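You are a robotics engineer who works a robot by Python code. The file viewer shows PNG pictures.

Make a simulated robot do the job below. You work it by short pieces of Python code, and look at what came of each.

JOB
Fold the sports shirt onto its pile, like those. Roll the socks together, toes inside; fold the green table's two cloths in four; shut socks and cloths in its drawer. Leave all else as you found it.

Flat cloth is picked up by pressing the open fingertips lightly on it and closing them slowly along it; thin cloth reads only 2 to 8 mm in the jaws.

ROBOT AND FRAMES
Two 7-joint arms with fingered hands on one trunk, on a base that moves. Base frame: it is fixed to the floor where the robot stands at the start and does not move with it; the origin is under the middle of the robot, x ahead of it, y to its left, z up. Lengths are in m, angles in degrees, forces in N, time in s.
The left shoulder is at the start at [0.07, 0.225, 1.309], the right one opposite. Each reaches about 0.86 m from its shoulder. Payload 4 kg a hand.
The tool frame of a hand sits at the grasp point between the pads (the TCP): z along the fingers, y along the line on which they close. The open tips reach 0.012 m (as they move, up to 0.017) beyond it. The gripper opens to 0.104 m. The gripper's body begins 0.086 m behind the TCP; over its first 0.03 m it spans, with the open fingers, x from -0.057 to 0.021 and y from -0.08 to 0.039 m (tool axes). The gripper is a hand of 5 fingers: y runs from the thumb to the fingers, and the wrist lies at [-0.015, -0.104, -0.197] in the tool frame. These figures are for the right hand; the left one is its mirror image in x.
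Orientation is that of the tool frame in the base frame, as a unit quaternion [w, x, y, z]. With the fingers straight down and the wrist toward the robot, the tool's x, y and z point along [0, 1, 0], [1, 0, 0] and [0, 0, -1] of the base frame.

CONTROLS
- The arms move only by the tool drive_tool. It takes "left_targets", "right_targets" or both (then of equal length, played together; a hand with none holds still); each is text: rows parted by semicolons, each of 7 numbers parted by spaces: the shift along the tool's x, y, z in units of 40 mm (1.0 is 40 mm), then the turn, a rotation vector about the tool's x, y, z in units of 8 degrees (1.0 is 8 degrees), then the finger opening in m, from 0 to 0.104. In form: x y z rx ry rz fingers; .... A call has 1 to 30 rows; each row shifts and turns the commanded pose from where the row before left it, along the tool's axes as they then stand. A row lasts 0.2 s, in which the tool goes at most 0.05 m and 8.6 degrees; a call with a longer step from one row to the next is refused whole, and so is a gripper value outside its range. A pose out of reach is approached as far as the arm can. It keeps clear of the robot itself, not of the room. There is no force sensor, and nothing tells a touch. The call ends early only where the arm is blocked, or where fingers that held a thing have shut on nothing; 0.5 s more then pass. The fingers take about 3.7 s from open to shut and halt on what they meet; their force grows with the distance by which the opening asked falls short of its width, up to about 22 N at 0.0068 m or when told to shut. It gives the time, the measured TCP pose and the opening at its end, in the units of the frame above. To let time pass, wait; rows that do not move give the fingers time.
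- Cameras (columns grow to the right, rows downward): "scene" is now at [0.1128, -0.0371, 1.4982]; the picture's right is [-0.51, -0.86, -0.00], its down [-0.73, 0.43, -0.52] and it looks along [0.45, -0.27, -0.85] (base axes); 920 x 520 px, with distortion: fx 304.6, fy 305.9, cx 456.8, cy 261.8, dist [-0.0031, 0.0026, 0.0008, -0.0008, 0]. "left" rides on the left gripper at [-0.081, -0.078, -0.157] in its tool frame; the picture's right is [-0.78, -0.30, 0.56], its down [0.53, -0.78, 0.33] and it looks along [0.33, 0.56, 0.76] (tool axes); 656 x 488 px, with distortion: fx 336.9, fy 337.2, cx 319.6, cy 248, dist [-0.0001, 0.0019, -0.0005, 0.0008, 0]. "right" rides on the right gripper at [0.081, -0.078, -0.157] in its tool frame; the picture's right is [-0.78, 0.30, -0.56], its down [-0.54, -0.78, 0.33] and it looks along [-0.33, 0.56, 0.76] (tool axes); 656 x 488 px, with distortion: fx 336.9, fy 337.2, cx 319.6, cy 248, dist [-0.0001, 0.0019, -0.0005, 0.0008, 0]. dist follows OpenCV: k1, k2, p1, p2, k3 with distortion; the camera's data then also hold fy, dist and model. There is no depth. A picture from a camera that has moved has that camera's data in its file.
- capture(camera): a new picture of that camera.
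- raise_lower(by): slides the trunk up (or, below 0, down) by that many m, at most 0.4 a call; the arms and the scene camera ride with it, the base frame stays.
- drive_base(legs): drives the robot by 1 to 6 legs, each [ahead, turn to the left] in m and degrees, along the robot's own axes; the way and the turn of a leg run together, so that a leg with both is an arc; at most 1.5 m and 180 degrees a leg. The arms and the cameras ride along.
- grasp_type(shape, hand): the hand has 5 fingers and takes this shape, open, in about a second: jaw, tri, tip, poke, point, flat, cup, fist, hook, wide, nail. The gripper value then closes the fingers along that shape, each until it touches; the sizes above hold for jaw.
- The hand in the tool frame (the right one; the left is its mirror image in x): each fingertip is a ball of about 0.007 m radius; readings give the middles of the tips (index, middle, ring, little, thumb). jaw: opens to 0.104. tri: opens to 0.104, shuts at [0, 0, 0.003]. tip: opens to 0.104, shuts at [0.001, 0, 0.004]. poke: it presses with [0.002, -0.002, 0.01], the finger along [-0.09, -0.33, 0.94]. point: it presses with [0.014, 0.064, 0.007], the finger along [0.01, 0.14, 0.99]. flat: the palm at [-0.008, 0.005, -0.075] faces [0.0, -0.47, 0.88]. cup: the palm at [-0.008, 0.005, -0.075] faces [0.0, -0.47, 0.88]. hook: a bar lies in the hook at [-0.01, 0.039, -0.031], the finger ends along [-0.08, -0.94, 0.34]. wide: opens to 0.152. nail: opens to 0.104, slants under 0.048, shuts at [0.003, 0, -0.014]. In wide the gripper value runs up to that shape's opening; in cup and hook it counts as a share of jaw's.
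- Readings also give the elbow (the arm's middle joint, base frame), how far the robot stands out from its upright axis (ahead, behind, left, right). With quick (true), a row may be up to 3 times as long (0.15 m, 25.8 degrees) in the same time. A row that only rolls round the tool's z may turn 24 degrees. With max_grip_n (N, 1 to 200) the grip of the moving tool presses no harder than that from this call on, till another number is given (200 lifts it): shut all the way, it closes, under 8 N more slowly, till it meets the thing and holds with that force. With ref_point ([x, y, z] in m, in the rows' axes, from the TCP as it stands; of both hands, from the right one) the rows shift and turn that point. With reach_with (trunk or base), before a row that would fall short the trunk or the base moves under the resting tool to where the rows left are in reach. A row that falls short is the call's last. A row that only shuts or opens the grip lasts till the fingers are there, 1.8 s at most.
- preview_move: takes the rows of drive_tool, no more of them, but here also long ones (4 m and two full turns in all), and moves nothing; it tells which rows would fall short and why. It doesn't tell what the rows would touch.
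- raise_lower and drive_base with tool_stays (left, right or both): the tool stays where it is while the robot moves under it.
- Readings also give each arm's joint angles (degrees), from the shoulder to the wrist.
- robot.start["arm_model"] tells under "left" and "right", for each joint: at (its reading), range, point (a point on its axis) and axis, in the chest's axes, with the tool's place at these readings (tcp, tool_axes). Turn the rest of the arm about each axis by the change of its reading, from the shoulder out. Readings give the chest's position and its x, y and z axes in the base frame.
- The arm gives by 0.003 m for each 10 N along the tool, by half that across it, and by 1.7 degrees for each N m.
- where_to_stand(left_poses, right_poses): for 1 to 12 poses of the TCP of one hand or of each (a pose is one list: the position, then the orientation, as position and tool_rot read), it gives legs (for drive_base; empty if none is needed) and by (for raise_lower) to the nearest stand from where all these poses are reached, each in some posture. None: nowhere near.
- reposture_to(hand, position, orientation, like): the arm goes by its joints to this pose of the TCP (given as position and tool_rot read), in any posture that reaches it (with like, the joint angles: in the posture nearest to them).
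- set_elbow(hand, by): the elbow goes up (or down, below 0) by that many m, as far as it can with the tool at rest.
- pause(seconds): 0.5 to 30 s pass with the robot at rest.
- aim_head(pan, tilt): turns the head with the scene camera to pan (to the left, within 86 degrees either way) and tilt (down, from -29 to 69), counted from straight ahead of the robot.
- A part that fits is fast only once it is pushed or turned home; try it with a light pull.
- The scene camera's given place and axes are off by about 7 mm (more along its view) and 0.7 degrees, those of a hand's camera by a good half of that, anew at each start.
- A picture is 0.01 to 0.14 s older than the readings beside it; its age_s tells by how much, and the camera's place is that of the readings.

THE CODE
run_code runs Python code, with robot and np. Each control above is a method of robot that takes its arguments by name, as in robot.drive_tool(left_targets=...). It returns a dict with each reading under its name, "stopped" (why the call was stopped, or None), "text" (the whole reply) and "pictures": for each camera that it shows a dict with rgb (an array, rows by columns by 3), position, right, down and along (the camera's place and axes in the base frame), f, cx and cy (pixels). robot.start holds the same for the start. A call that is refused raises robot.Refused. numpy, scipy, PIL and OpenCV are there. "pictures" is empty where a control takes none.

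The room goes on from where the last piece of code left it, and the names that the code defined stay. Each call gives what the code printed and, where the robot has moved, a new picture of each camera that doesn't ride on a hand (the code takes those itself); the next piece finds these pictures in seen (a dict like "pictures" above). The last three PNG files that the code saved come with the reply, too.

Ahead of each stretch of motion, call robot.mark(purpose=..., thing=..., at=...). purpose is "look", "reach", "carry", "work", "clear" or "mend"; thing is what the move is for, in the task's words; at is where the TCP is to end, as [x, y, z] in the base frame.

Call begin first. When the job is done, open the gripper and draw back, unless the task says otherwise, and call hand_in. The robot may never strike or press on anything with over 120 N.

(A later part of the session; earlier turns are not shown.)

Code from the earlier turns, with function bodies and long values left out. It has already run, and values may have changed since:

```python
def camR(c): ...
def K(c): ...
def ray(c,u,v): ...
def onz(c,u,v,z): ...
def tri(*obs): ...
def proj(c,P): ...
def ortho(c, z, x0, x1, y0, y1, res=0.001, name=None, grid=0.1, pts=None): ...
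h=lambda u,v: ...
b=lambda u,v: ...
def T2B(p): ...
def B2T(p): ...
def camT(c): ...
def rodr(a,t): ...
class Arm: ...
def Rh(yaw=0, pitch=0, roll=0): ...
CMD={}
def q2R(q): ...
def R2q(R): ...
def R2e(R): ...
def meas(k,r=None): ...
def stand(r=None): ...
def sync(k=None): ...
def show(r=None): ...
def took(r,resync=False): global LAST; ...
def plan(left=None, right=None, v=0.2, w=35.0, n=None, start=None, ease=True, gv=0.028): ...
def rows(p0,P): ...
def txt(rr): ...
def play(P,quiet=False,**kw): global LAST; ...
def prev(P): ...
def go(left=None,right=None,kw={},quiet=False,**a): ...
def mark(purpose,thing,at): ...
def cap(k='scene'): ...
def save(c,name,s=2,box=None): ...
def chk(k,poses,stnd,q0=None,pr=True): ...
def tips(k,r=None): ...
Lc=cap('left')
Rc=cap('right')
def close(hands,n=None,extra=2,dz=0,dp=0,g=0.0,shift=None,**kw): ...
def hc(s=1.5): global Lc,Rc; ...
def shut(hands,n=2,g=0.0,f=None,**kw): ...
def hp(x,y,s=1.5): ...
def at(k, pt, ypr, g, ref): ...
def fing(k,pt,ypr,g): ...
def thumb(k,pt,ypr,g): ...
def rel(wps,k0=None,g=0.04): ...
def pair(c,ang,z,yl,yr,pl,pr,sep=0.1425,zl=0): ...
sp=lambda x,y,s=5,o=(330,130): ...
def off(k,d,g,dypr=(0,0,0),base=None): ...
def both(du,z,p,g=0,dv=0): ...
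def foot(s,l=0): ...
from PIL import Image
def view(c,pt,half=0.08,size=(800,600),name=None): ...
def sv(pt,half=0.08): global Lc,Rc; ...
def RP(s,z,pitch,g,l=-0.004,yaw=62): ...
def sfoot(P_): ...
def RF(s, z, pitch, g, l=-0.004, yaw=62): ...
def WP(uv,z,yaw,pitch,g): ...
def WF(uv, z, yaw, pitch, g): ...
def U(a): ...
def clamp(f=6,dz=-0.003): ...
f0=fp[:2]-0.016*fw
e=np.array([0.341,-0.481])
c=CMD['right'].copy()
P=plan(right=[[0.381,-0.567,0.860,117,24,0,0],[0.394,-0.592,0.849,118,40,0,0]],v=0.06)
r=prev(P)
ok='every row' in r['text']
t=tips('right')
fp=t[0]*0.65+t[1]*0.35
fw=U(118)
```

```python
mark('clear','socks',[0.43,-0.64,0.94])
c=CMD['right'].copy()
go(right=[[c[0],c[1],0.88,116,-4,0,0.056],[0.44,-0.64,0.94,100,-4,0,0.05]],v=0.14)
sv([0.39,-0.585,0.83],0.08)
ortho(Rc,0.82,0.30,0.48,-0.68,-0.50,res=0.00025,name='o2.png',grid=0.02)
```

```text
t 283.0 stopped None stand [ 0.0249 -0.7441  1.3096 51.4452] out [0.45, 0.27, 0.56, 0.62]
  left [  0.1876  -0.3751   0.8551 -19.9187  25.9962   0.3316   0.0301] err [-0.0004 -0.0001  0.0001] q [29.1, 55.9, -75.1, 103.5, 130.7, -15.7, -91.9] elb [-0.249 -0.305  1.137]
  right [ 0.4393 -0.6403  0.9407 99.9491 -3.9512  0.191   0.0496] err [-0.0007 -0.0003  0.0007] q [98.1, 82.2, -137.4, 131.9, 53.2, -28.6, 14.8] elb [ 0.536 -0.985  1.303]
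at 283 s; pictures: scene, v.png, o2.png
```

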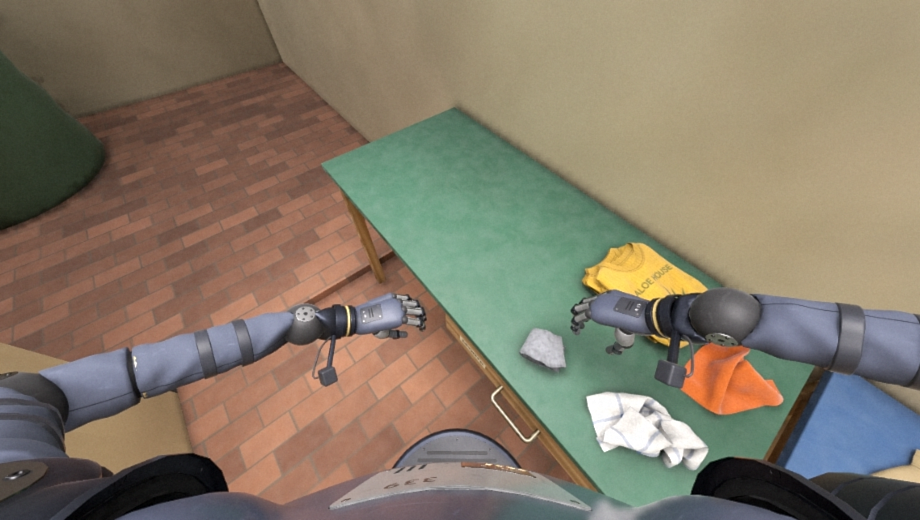

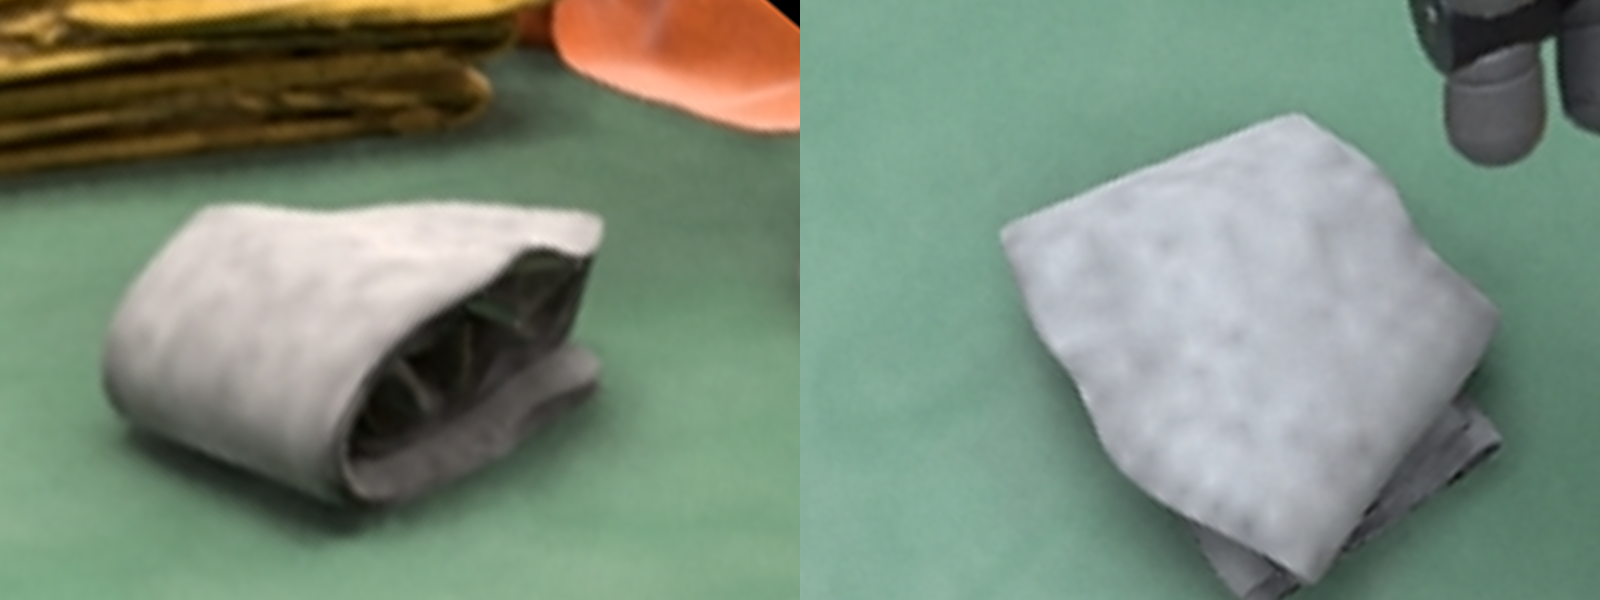

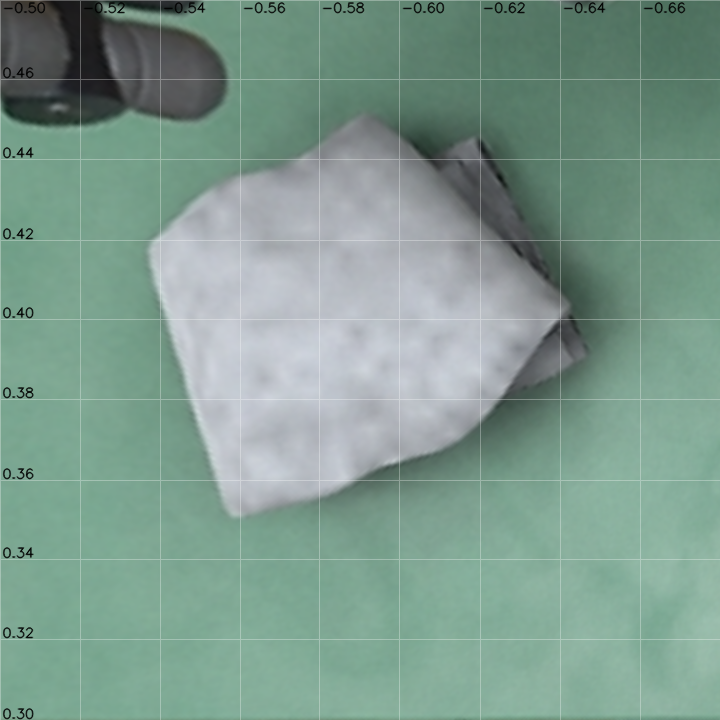

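```python
S2=cap('scene')
a=view(S2,[0.44,-0.81,0.82],0.16,(900,750)); b=view(S2,[0.69,-0.87,0.82],0.16,(900,750))
Image.fromarray(np.hstack([a,b])).save('v.png')
ortho(S2,0.81,0.29,0.91,-1.02,-0.62,res=0.0006,name='o1.png',grid=0.05)
print(S2['position'])
```

```text
[ 0.1039 -0.6449  1.5036]
at 283 s; pictures: v.png, o1.png
```

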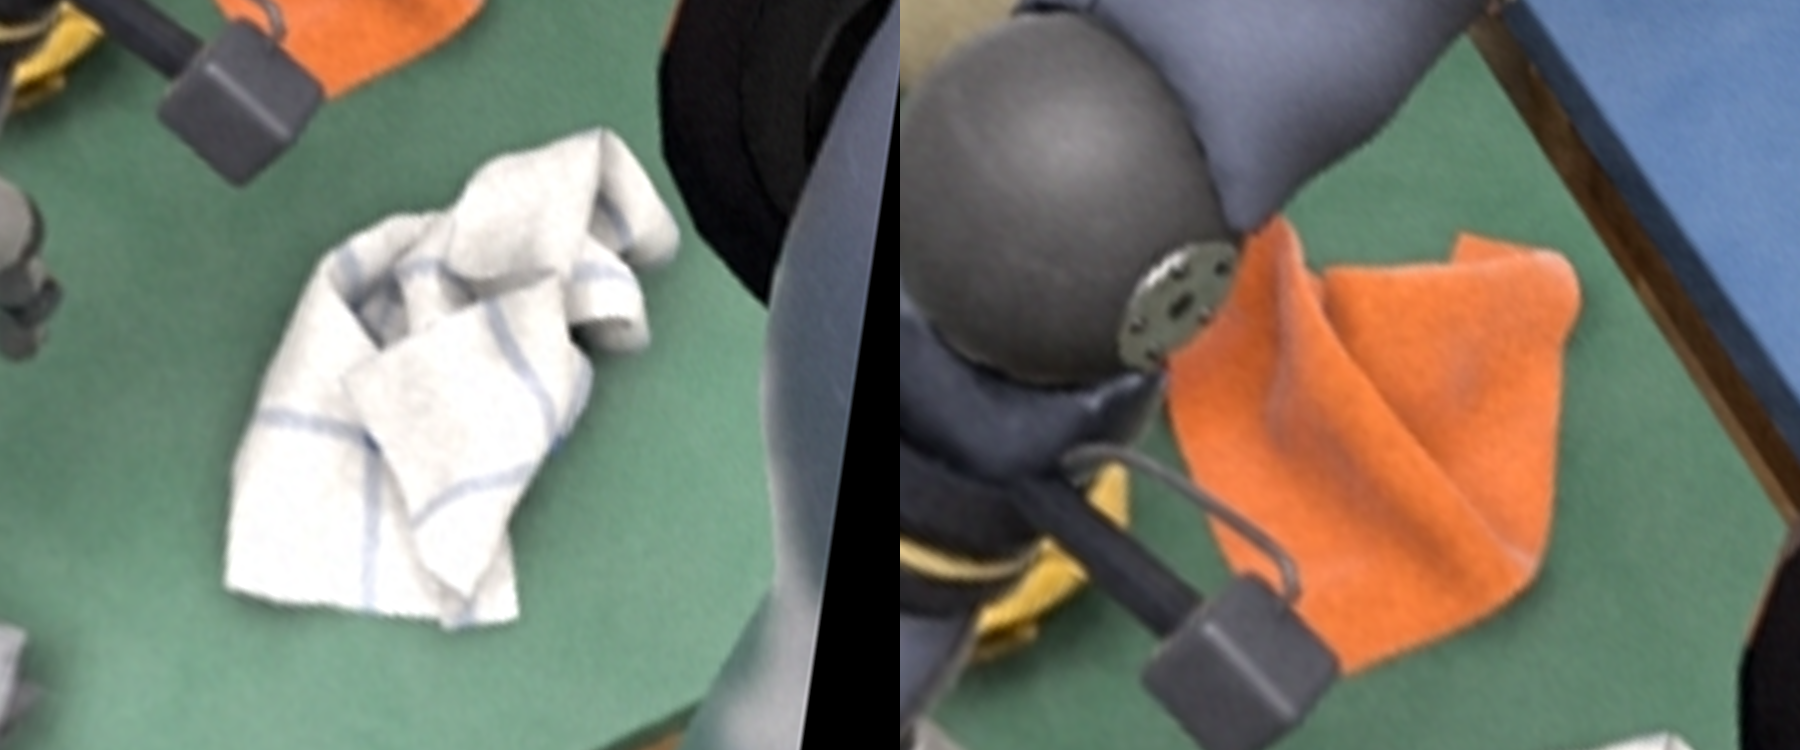

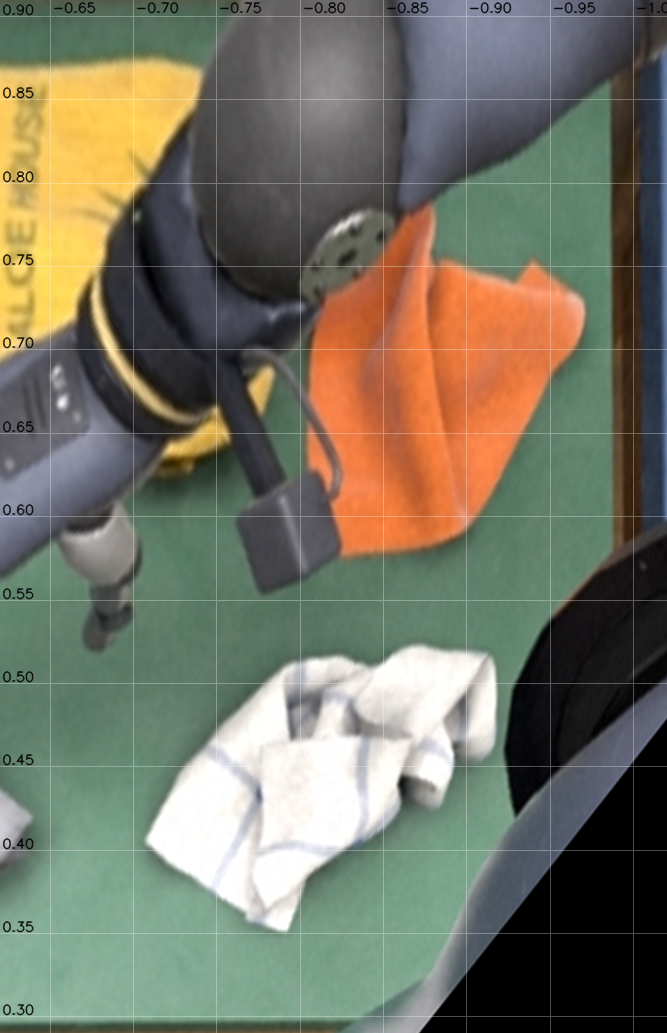

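```python
mark('reach','white cloth',[0.45,-0.74,0.95])
P=plan(left=[[0.17,-0.31,0.97,12,5,0,0.04]],right=[[0.44,-0.62,0.98,55,0,0,0.04]],v=0.2,w=45)
r=prev(P); ok='every row' in r['text']; print(ok); assert ok
play(P)
took(robot.drive_base(legs=[[0.255,42],[0.0,-80]]),resync=True)
print(stand(),CMD)
```

```text
left hand would fall short: row 6, 7, 8 (row 6: joint 3, 5 at its end (1 is at the shoulder); short by 0.01 m and 3.0 degrees; another posture of the arm reaches the last pose; with reach_with the robot looks for a place from which the rows are in reach)
right hand would fall short: row 7 (row 7: joint 4 at its end (1 is at the shoulder); short by 0.004 m and 3.0 degrees; the last pose is in reach with the trunk moved by 0.05 m; with reach_with the robot looks for a place from which the rows are in reach)
left fingertips at the last pose, as now bent (base frame): [[0.269, -0.248, 0.968], [0.261, -0.233, 0.968], [0.253, -0.218, 0.972], [0.248, -0.204, 0.985], [0.227, -0.263, 0.965]]
right fi
False
Traceback (most recent call last):
  File "code98", line 3, in <module>
    r=prev(P); ok='every row' in r['text']; print(ok); assert ok
                                                              ^^
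AssertionError
at 283 s; pictures: scene
```

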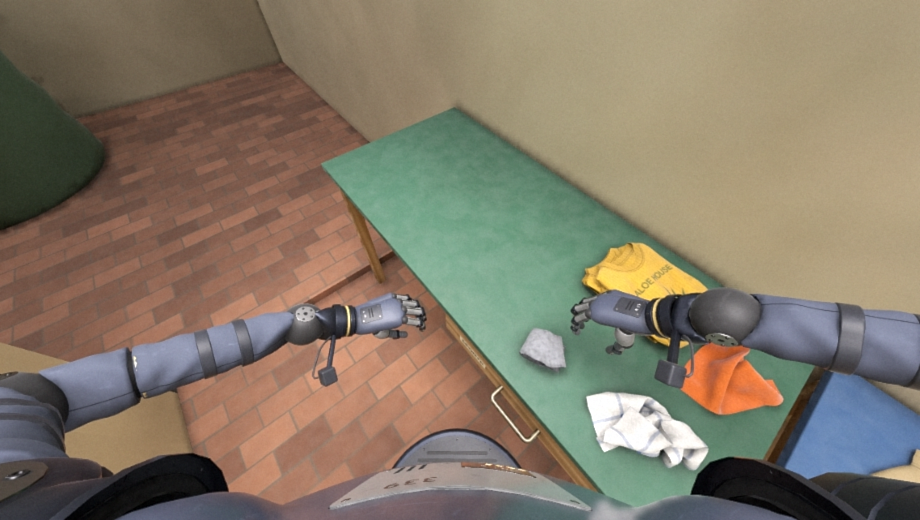

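```python
def ok_(P,pr=False):
    r=robot.preview_move(**P['kw']) if False else None
import io,contextlib
def pv(P):
    b=io.StringIO()
    with contextlib.redirect_stdout(b): r=prev(P)
    t=r['text']; good='every row' in t
    if not good: print([l[:230] for l in t.split('\n') if 'short' in l])
    return good
for Lw in ([[0.20,-0.27,0.95,0,0,0,0.04]],[[0.19,-0.33,0.93,-15,0,0,0.04],[0.18,-0.27,0.96,15,0,0,0.04]],[[0.2,-0.3,0.95,-5,5,0,0.04]]):
    print(Lw,pv(plan(left=Lw,v=0.2,w=45)))
for Rw in ([[0.50,-0.55,0.96,60,0,0,0.04]],[[0.52,-0.60,0.96,50,0,0,0.04]]):
    print(Rw,pv(plan(right=Rw,v=0.2,w=45)))
print(robot.start['arm_model']['left'])
```

```text
['left hand would fall short: row 5, 6 (row 5: joint 3, 5 at its end (1 is at the shoulder); short by 0.022 m and 5.0 degrees; another posture of the arm reaches the last pose; with reach_with the robot looks for a place from which ']
[[0.2, -0.27, 0.95, 0, 0, 0, 0.04]] False
['left hand would fall short: row 4, 5, 7, 8, 9 (row 4: joint 3, 5 at its end (1 is at the shoulder); short by 0.011 m and 3.0 degrees; another posture of the arm reaches the last pose; with reach_with the robot looks for a place fr']
[[0.19, -0.33, 0.93, -15, 0, 0, 0.04], [0.18, -0.27, 0.96, 15, 0, 0, 0.04]] False
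['left hand would fall short: row 6 (row 6: joint 3, 5 at its end (1 is at the shoulder); short by 0.011 m and 3.0 degrees; another posture of the arm reaches the last pose; with reach_with the robot looks for a place from which the']
[[0.2, -0.3, 0.95, -5, 5, 0, 0.04]] False
[[0.5, -0.55, 0.96, 60, 0, 0, 0.04]] True
[[0.52, -0.6, 0.96, 50, 0, 0, 0.04]] True
{'at': [-2.91, 7.75, -62.87, 114.0, -31.57, -87.49, 59.43], 'range': [[-66.0, 170.0], [-23.0, 147.0], [-147.0, 147.0], [2.0, 144.0], [-164.0, 164.0], [-115.0, 115.0], [-172.0, 172.0]], 'point': [[0.0699, 0.1553, 0.0], [0.0699, 0.2253, 0.0], [0.0649, 0.2386, -0.098], [0.0623, 0.2521, -0.3294], [0.1078, 0.162, -0.3217], [0.1987, -0.0194, -0.2643], [0.2318, -0.0195, -0.3082]], 'axis': [[0.0, -1.0, 0.0002], [0.9987, 0.0, -0.0507], [0.0502, -0.1346, 0.9896], [-0.8919, -0.4519, -0.0162], [-0.431, 0.8604, -0.2721], [-0.6883, -0.5084, -0.5175], [-0.6019, 0.002, 0.7986]], 'slides': [False, False, False, False, False, False, False], 'tcp': [0.3031, -0.0348, -0.4615], 'tool_axes': [[0.0013, 1.0, -0.0014], [1.0, -0.0013, 0.0001], [0.0001, -0.0014, -1.0]]}
at 283 s; pictures: scene
```

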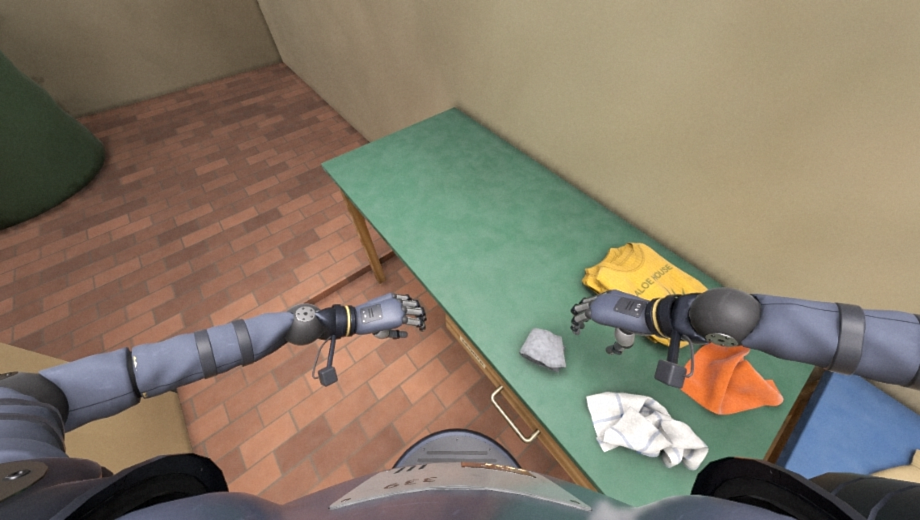

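```python
c=[[[0.17,-0.36,0.87,10,15,0,0.04],[0.17,-0.30,0.96,30,0,0,0.04]],
   [[0.2,-0.36,0.87,0,0,0,0.04],[0.18,-0.30,0.96,25,0,0,0.04]],
   [[0.18,-0.30,0.96,35,0,0,0.04]],
   [[0.2,-0.25,0.88,-10,10,0,0.04],[0.17,-0.25,0.96,25,0,0,0.04]],
   [[0.2,-0.33,0.90,0,20,-15,0.04],[0.18,-0.28,0.96,25,5,0,0.04]],
   [[0.2,-0.33,0.90,0,20,15,0.04],[0.18,-0.28,0.96,25,5,0,0.04]]]
for Lw in c: print(Lw,pv(plan(left=Lw,v=0.2,w=45)))
```

```text
['left hand would fall short: row 7, 8, 9 (row 7: joint 3, 5 at its end (1 is at the shoulder); short by 0.024 m and 5.0 degrees; another posture of the arm reaches the last pose; with reach_with the robot looks for a place from whi']
[[0.17, -0.36, 0.87, 10, 15, 0, 0.04], [0.17, -0.3, 0.96, 30, 0, 0, 0.04]] False
['left hand would fall short: row 5, 6, 7, 8, 9 (row 5: joint 3, 5 at its end (1 is at the shoulder); short by 0.005 m and 4.0 degrees; another posture of the arm reaches the last pose; with reach_with the robot looks for a place fr']
[[0.2, -0.36, 0.87, 0, 0, 0, 0.04], [0.18, -0.3, 0.96, 25, 0, 0, 0.04]] False
['left hand would fall short: row 6, 7, 8, 9 (row 6: joint 3, 5 at its end (1 is at the shoulder); short by 0.013 m and 6.0 degrees; another posture of the arm reaches the last pose; with reach_with the robot looks for a place from ']
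[[0.18, -0.3, 0.96, 35, 0, 0, 0.04]] False
[[0.2, -0.25, 0.88, -10, 10, 0, 0.04], [0.17, -0.25, 0.96, 25, 0, 0, 0.04]] True
[[0.2, -0.33, 0.9, 0, 20, -15, 0.04], [0.18, -0.28, 0.96, 25, 5, 0, 0.04]] True
['left hand would fall short: row 8, 9, 10 (row 8: joint 3, 5 at its end (1 is at the shoulder); short by 0.018 m and 7.0 degrees; another posture of the arm reaches the last pose; with reach_with the robot looks for a place from wh']
[[0.2, -0.33, 0.9, 0, 20, 15, 0.04], [0.18, -0.28, 0.96, 25, 5, 0, 0.04]] False
at 283 s; pictures: scene
```

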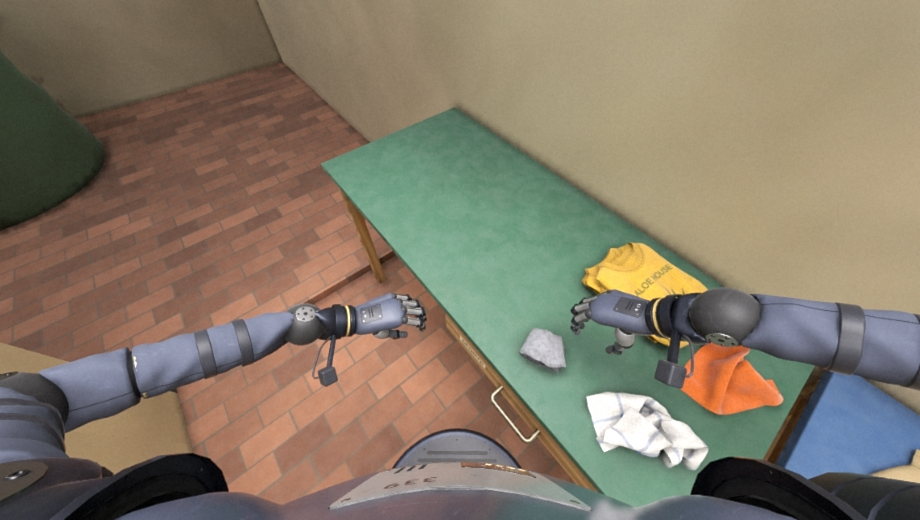

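```python
mark('reach','white cloth',[0.45,-0.74,0.95])
P=plan(left=[[0.2,-0.25,0.88,-10,10,0,0.04],[0.17,-0.25,0.96,25,0,0,0.04]],right=[[0.47,-0.59,0.95,80,-2,0,0.04],[0.52,-0.58,0.96,52,0,0,0.04]],v=0.2,w=45)
assert pv(P); play(P)
S3=cap('scene')
for z in (0.0,0.45,0.75,0.9): print(z,np.round(onz(S3,178,392,z),2),np.round(onz(S3,2,342,z),2),np.round(onz(S3,190,450,z),2))
print(np.round(onz(S3,178,385,0),2),np.round(onz(S3,390,255,0),2))
```

```text
t 285.7 stopped None stand [ 0.0253 -0.7437  1.31   51.4452] out [0.54, 0.27, 0.58, 0.61]
  left [ 0.1695 -0.2497  0.9602 24.858   0.2001 -0.1601  0.0396] err [-0.0005  0.0003  0.0002] q [68.5, 62.1, -94.8, 119.9, 40.7, -46.3, 49.1] elb [-0.229 -0.248  1.245]
  right [ 0.5197 -0.5799  0.9601 52.1396  0.0682  0.247   0.04  ] err [-0.0003  0.0001  0.0001] q [77.9, 74.5, -110.2, 128.9, 26.5, -53.8, 79.0] elb [ 0.553 -0.945  1.281]
0.0 [-0.71  0.41  0.  ] [-1.35  1.23  0.  ] [-0.72  0.12  0.  ]
0.45 [-0.47  0.09  0.45] [-0.91  0.67  0.45] [-0.47 -0.11  0.45]
0.75 [-0.3  -0.12  0.75] [-0.62  0.29  0.75] [-0.31 -0.26  0.75]
0.9 [-0.22 -0.22  0.9 ] [-0.48  0.11  0.9 ] [-0.23 -0.34  0.9 ]
[-0.7   0.44  0.  ] [0.47 0.47 0.  ]
at 286 s; pictures: scene
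```

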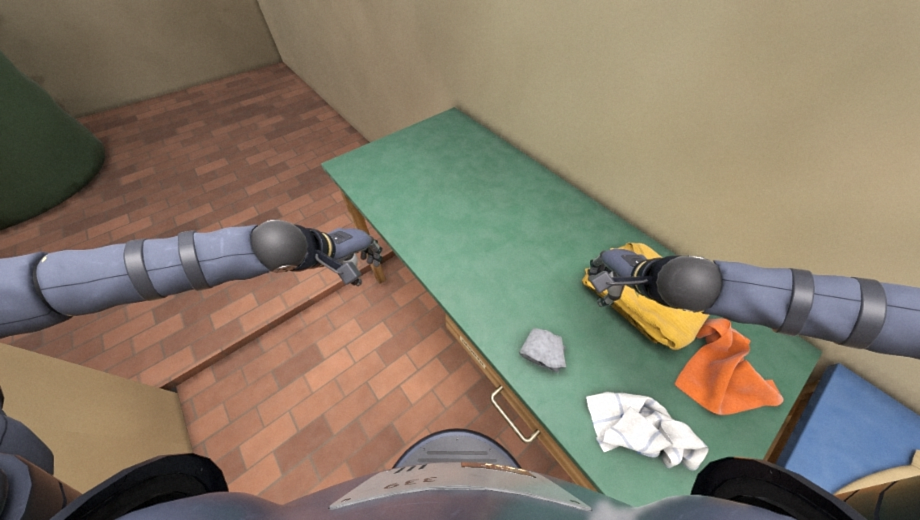

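```python
took(robot.drive_base(legs=[[0.25,44],[0.0,-82]]),resync=True)
print(stand(),CMD)
S=cap('scene'); hc()
```

```text
t 291.5 stopped None stand [ 0.0954 -0.5114  1.31   13.1769] out [0.54, 0.27, 0.57, 0.61]
  left [  0.5148  -0.2135   0.9598 -13.4932   0.3241  -0.006    0.0396] err [0. 0. 0.] q [68.2, 62.0, -94.6, 120.0, 40.3, -46.5, 49.2] elb [0.203 0.035 1.244]
  right [ 0.5853 -0.6893  0.9607 13.4749 -0.1162  0.1975  0.04  ] err [0. 0. 0.] q [77.9, 74.4, -109.9, 128.9, 27.0, -54.3, 79.0] elb [ 0.386 -0.996  1.281]
[ 0.0954 -0.5114  1.31   13.1769] {'left': array([  0.5148,  -0.2135,   0.9598, -13.4932,   0.3241,  -0.006 ,   0.04  ]), 'right': array([ 0.5853, -0.6893,  0.9607, 13.4749, -0.1162,  0.1975,  0.04  ])}
at 292 s; pictures: scene, h.png
```

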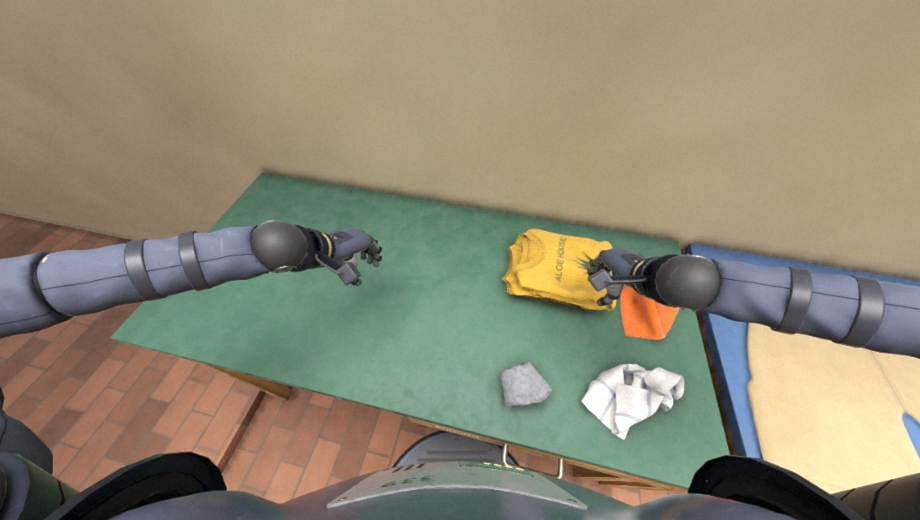

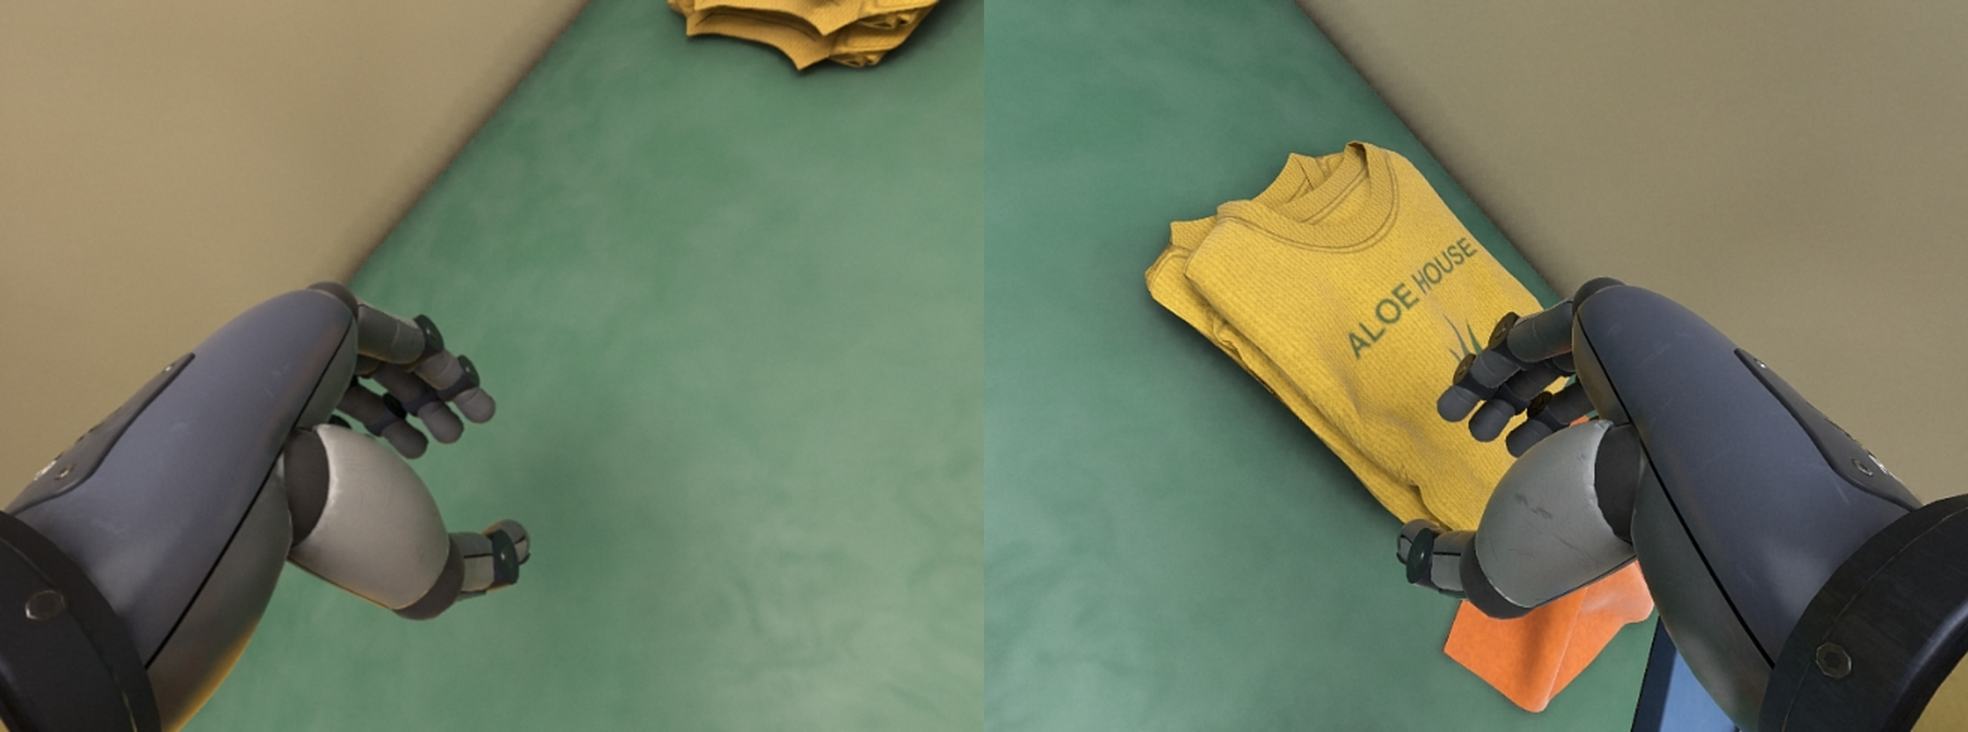

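```python
ims=[ortho(c,0.815,0.33,0.55,-0.95,-0.68,res=0.0003,name='o1.png',grid=0.05) for c in (S3,)]
a=np.array(Image.open('o1.png'))
ortho(S,0.815,0.33,0.55,-0.95,-0.68,res=0.0003,name='o1.png',grid=0.05); b=np.array(Image.open('o1.png'))
Image.fromarray(np.hstack([a,b])).save('o1.png')
print(S['position'],S3['position'])
chk('left',[[0.45,-0.62,0.93,-50,0,0,0.03],[0.41,-0.72,0.812,-60,0,0,0.03],[0.41,-0.72,0.812,-120,0,0,0.03]],stand())
```

```text
[ 0.2189 -0.4824  1.5039] [ 0.1044 -0.6444  1.5039]
left [  0.45  -0.62   0.93 -50.     0.     0.  ] err 0.000 0.0 d 0.422 [ 52.   3. -92. 105.  29. -67.  41.] elb [ 0.37 -0.22  1.1 ]
left [  0.41   -0.72    0.812 -60.      0.      0.   ] err 0.000 0.0 d 0.526 [ 28. -12. -88.  77.  17. -54.  18.] elb [ 0.28 -0.33  1.03]
left [   0.41    -0.72     0.812 -120.       0.       0.   ] err 0.025 2.0 d 0.593 [ 40. -20. -87.  52.  74. -61. -68.] elb [ 0.33 -0.36  1.08]
at 292 s; pictures: o1.png
```

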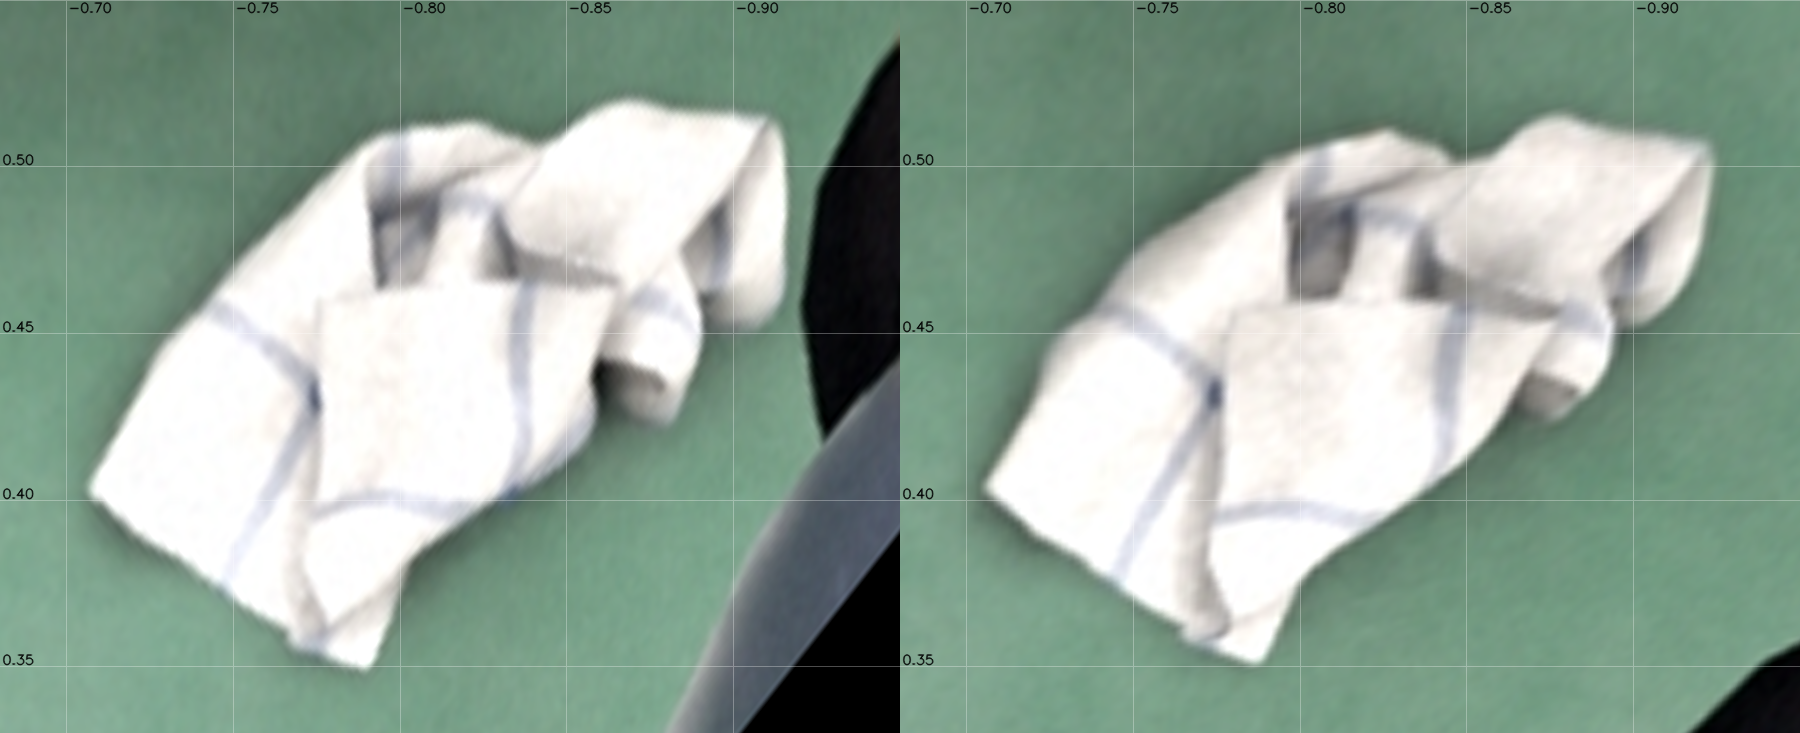

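```python
P=plan(left=[[0.50,-0.42,0.95,-35,10,0,0.04],[0.47,-0.65,0.915,-65,22,0,0.04]],right=[[0.53,-0.81,0.96,8,0,0,0.04],[0.45,-0.90,0.95,5,0,0,0.04]],v=0.22,w=45)
assert pv(P); play(P); hc()
```

```text
t 294.6 stopped None stand [ 0.0955 -0.5113  1.3108 13.1819] out [0.41, 0.27, 0.31, 0.59]
  left [  0.47    -0.6502   0.9154 -65.0515  21.955   -0.1229   0.0396] err [-0.     -0.0002  0.0004] q [55.7, 8.2, -102.5, 99.3, 15.5, -28.4, 44.9] elb [ 0.368 -0.188  1.122]
  right [ 0.4502 -0.9007  0.9499  5.1763  0.0292  0.1594  0.04  ] err [ 0.0002 -0.0007 -0.0001] q [70.3, 120.1, -118.7, 131.8, 18.1, -22.4, 65.0] elb [ 0.14  -1.034  1.353]
at 295 s; pictures: scene, h.png
```

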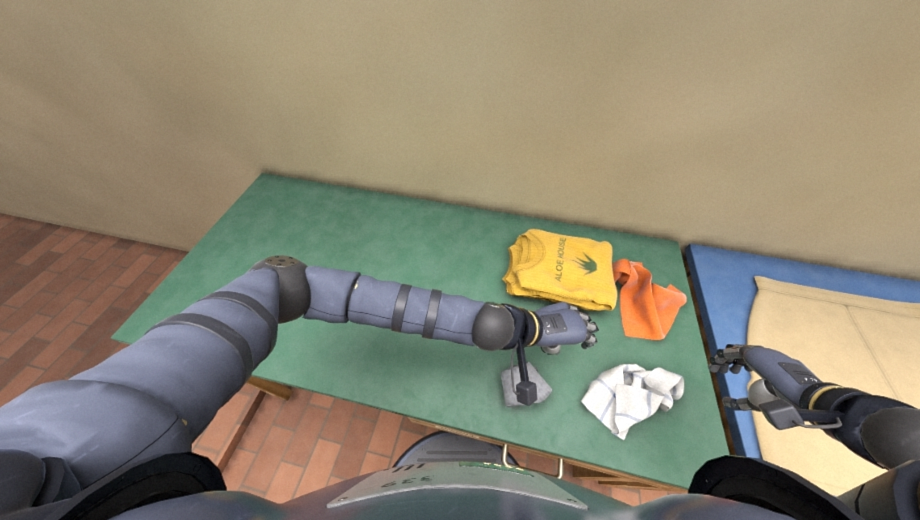

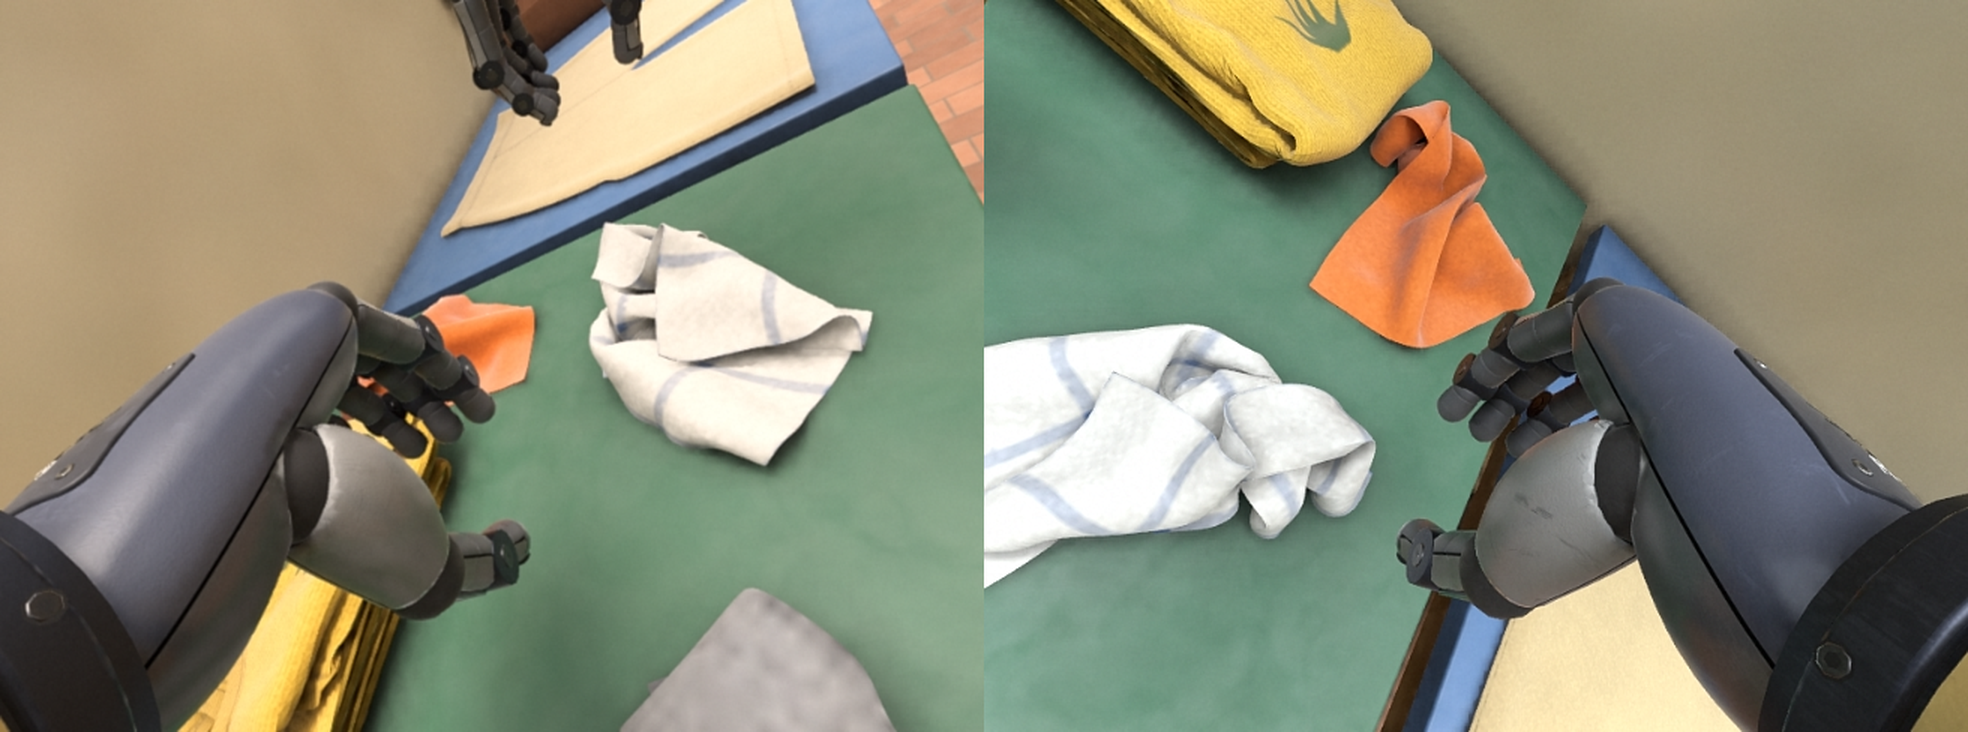

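```python
S=cap('scene')
print('B',tri(hp(658,353),hp(1113,372)))
print('B line far',tri(hp(659,258),hp(1213,436)))
print('B fold far',tri(hp(662,224),hp(1253,468)))
print('B line near',tri(hp(777,343),hp(1013,478)))
print('under line',tri(hp(660,425),hp(1055,337)),tri(hp(688,368),hp(1090,405)))
print('A',tri(hp(766,465),(S,581.7,401.5)), onz(*hp(766,465),0.803))
a=view(Lc,[0.43,-0.77,0.83],0.11,(900,750)); b=view(Rc,[0.45,-0.82,0.83],0.11,(900,750))
Image.fromarray(np.hstack([a,b])).save('v.png')
```

```text
B (array([ 0.4468, -0.7698,  0.831 ]), [0.002, 0.002])
B line far (array([ 0.4395, -0.8241,  0.8543]), [0.0014, 0.0014])
B fold far (array([ 0.4354, -0.8468,  0.8614]), [0.0018, 0.0018])
B line near (array([ 0.3905, -0.7703,  0.8157]), [0.002, 0.002])
under line (array([ 0.4525, -0.7355,  0.81  ]), [0.0026, 0.0026]) (array([ 0.4348, -0.7695,  0.8136]), [0.0041, 0.0041])
A (array([ 0.4094, -0.7163,  0.789 ]), [0.0003, 0.0003]) [ 0.4051 -0.7076  0.803 ]
at 295 s; pictures: v.png
```

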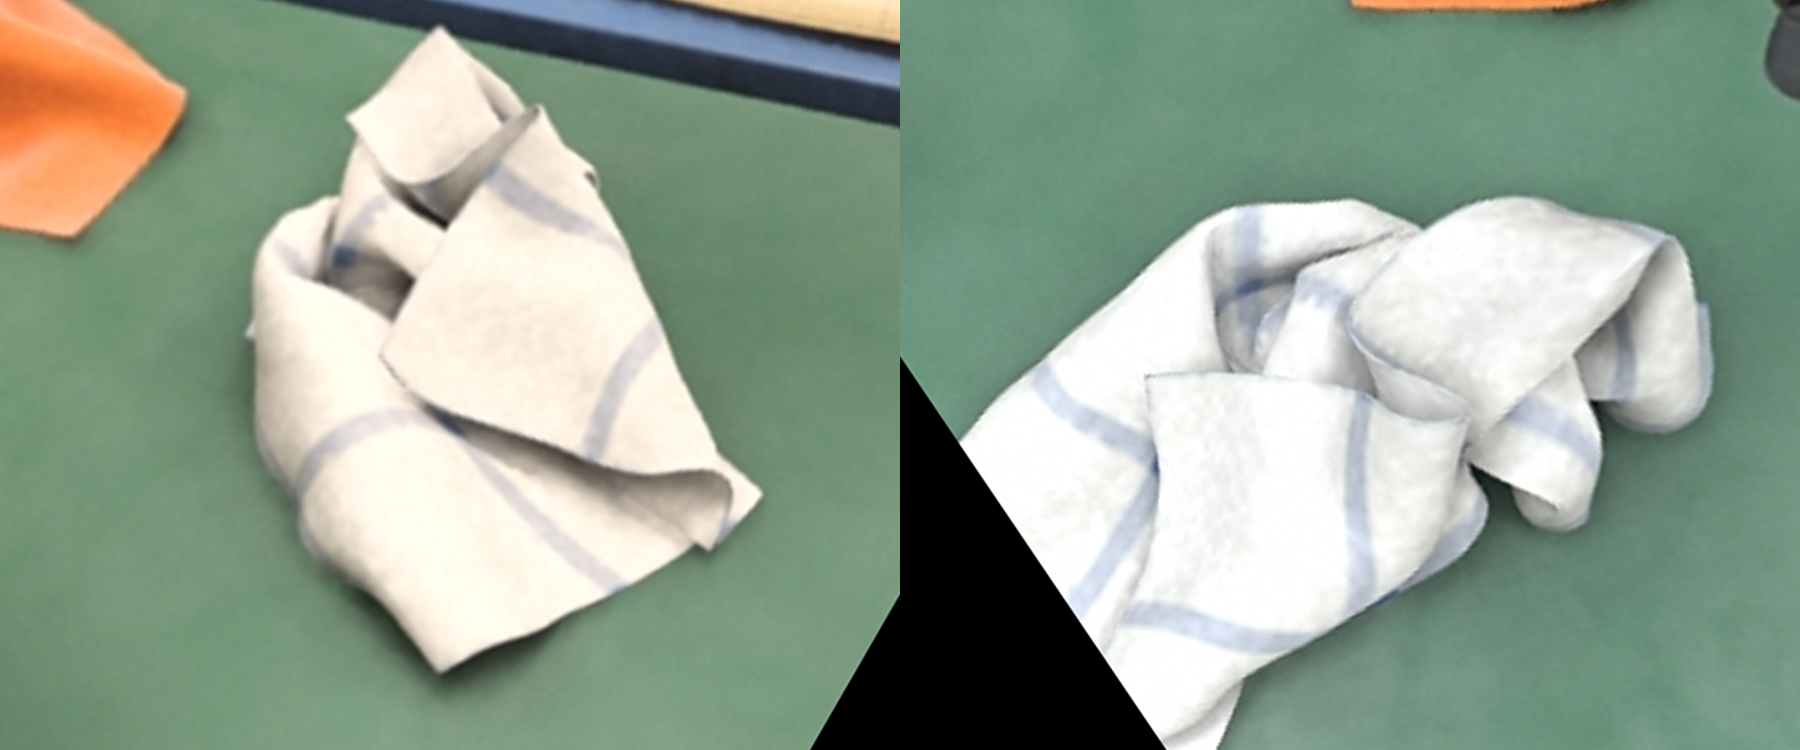

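```python
mark('reach','white cloth',[0.405,-0.727,0.811])
P=plan(left=[[0.415,-0.712,0.875,-42,5,0,0.028],[0.404,-0.725,0.836,-35,0,0,0.026]],v=0.15,w=40)
assert pv(P); play(P); hc()
ortho(Lc,0.805,0.35,0.47,-0.80,-0.67,res=0.0002,name='o2.png',grid=0.02,pts=[tuple(t[:2])+(0.805,) for t in tips('left')])
```

```text
["left hand would fall short: row 6, 7 (row 6: the arm would meet the robot's body; short by 0.021 m and 4.0 degrees; no clear posture reaches the last pose from here; it does with the base -0.1 m ahead and 0.0 to the left and the t"]
Traceback (most recent call last):
  File "code106", line 3, in <module>
    assert pv(P); play(P); hc()
           ~~^^^
AssertionError
at 295 s; pictures: scene
```

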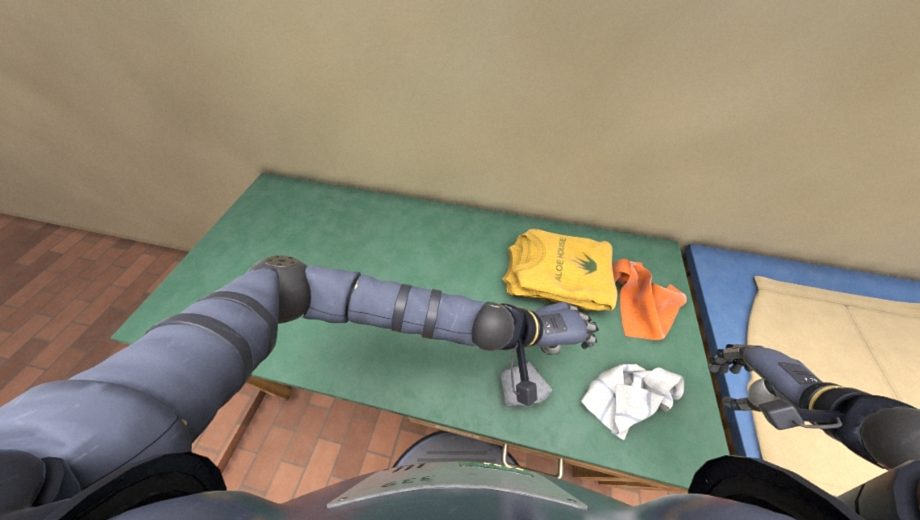

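```python
for yw,ro,pi in ((-50,0,0),(-60,0,0),(-70,0,0),(-78,0,0),(-60,-8,0),(-60,0,8)):
    P=plan(left=[[0.425,-0.712,0.875,yw,5+pi,ro,0.028],[0.407,-0.727,0.836,yw,pi,ro,0.026],[0.407,-0.727,0.811,yw,pi,ro,0.026]],v=0.15,w=40)
    print(yw,ro,pi,pv(P))
```

```text
["left hand would fall short: row 6 (row 6: the arm would meet the robot's body; short by 0.025 m and 2.0 degrees; the last pose is in reach with the trunk moved by -0.1 m; with reach_with the robot looks for a place from which the "]
-50 0 0 False
["left hand would fall short: row 6, 7 (row 6: the arm would meet the robot's body; short by 0.005 m and 1.0 degrees; the last pose is in reach with the trunk moved by -0.05 m; with reach_with the robot looks for a place from which "]
-60 0 0 False
["left hand would fall short: row 8 (row 8: the arm would meet the robot's body; short by 0.008 m and 0.0 degrees; the last pose is in reach with the trunk moved by -0.05 m; with reach_with the robot looks for a place from which the"]
-70 0 0 False
-78 0 0 True
-60 -8 0 True
-60 0 8 True
at 295 s; pictures: scene
```

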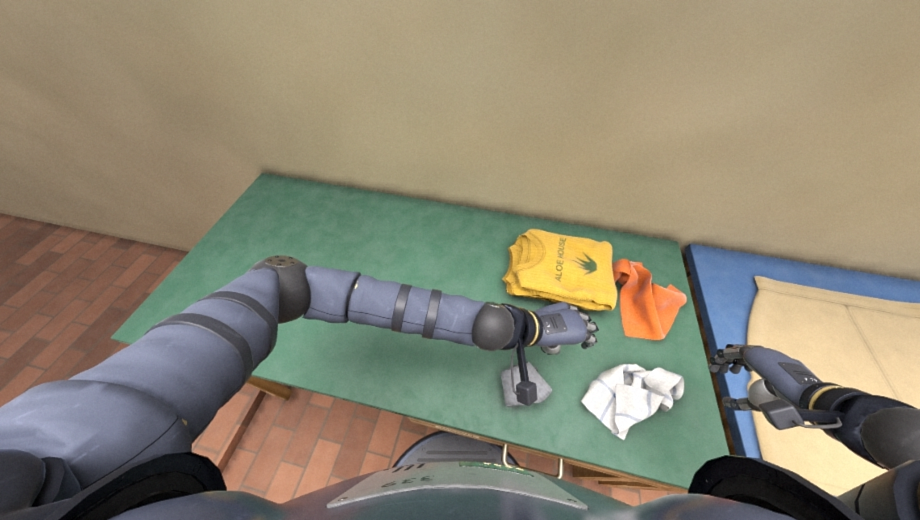

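```python
yw,pi,ro=-62,3,-6
P=plan(left=[[0.425,-0.710,0.872,yw,5+pi,ro,0.028],[0.405,-0.724,0.832,yw,pi,ro,0.026]],v=0.15,w=40)
assert pv(plan(left=[[0.425,-0.710,0.872,yw,5+pi,ro,0.028],[0.405,-0.724,0.832,yw,pi,ro,0.026],[0.405,-0.724,0.81,yw,pi,ro,0.026]],v=0.15,w=40))
play(P); hc()
ortho(Lc,0.805,0.35,0.47,-0.80,-0.67,res=0.0002,name='o2.png',grid=0.02,pts=[tuple(t[:2])+(0.805,) for t in tips('left')])
print(tips('left'))
```

```text
t 296.4 stopped None stand [ 0.0953 -0.5112  1.3107 13.1819] out [0.36, 0.27, 0.31, 0.59]
  left [  0.4046  -0.7242   0.8317 -62.0643   3.0499  -6.2776   0.0269] err [-0.0004 -0.0002 -0.0003] q [42.6, -10.2, -100.3, 80.0, 30.5, -44.3, 30.4] elb [ 0.339 -0.302  1.072]
  right [ 0.4499 -0.9001  0.9498  5.1764 -0.0651  0.0943  0.04  ] err [-0.0001 -0.0001 -0.0002] q [70.4, 120.1, -118.7, 131.9, 18.1, -22.6, 65.0] elb [ 0.141 -1.034  1.352]
[[ 0.4082 -0.7449  0.8296]
 [ 0.4229 -0.737   0.8273]
 [ 0.4395 -0.7301  0.8297]
 [ 0.4536 -0.7234  0.8404]
 [ 0.394  -0.7065  0.8273]]
at 296 s; pictures: scene, h.png, o2.png
```

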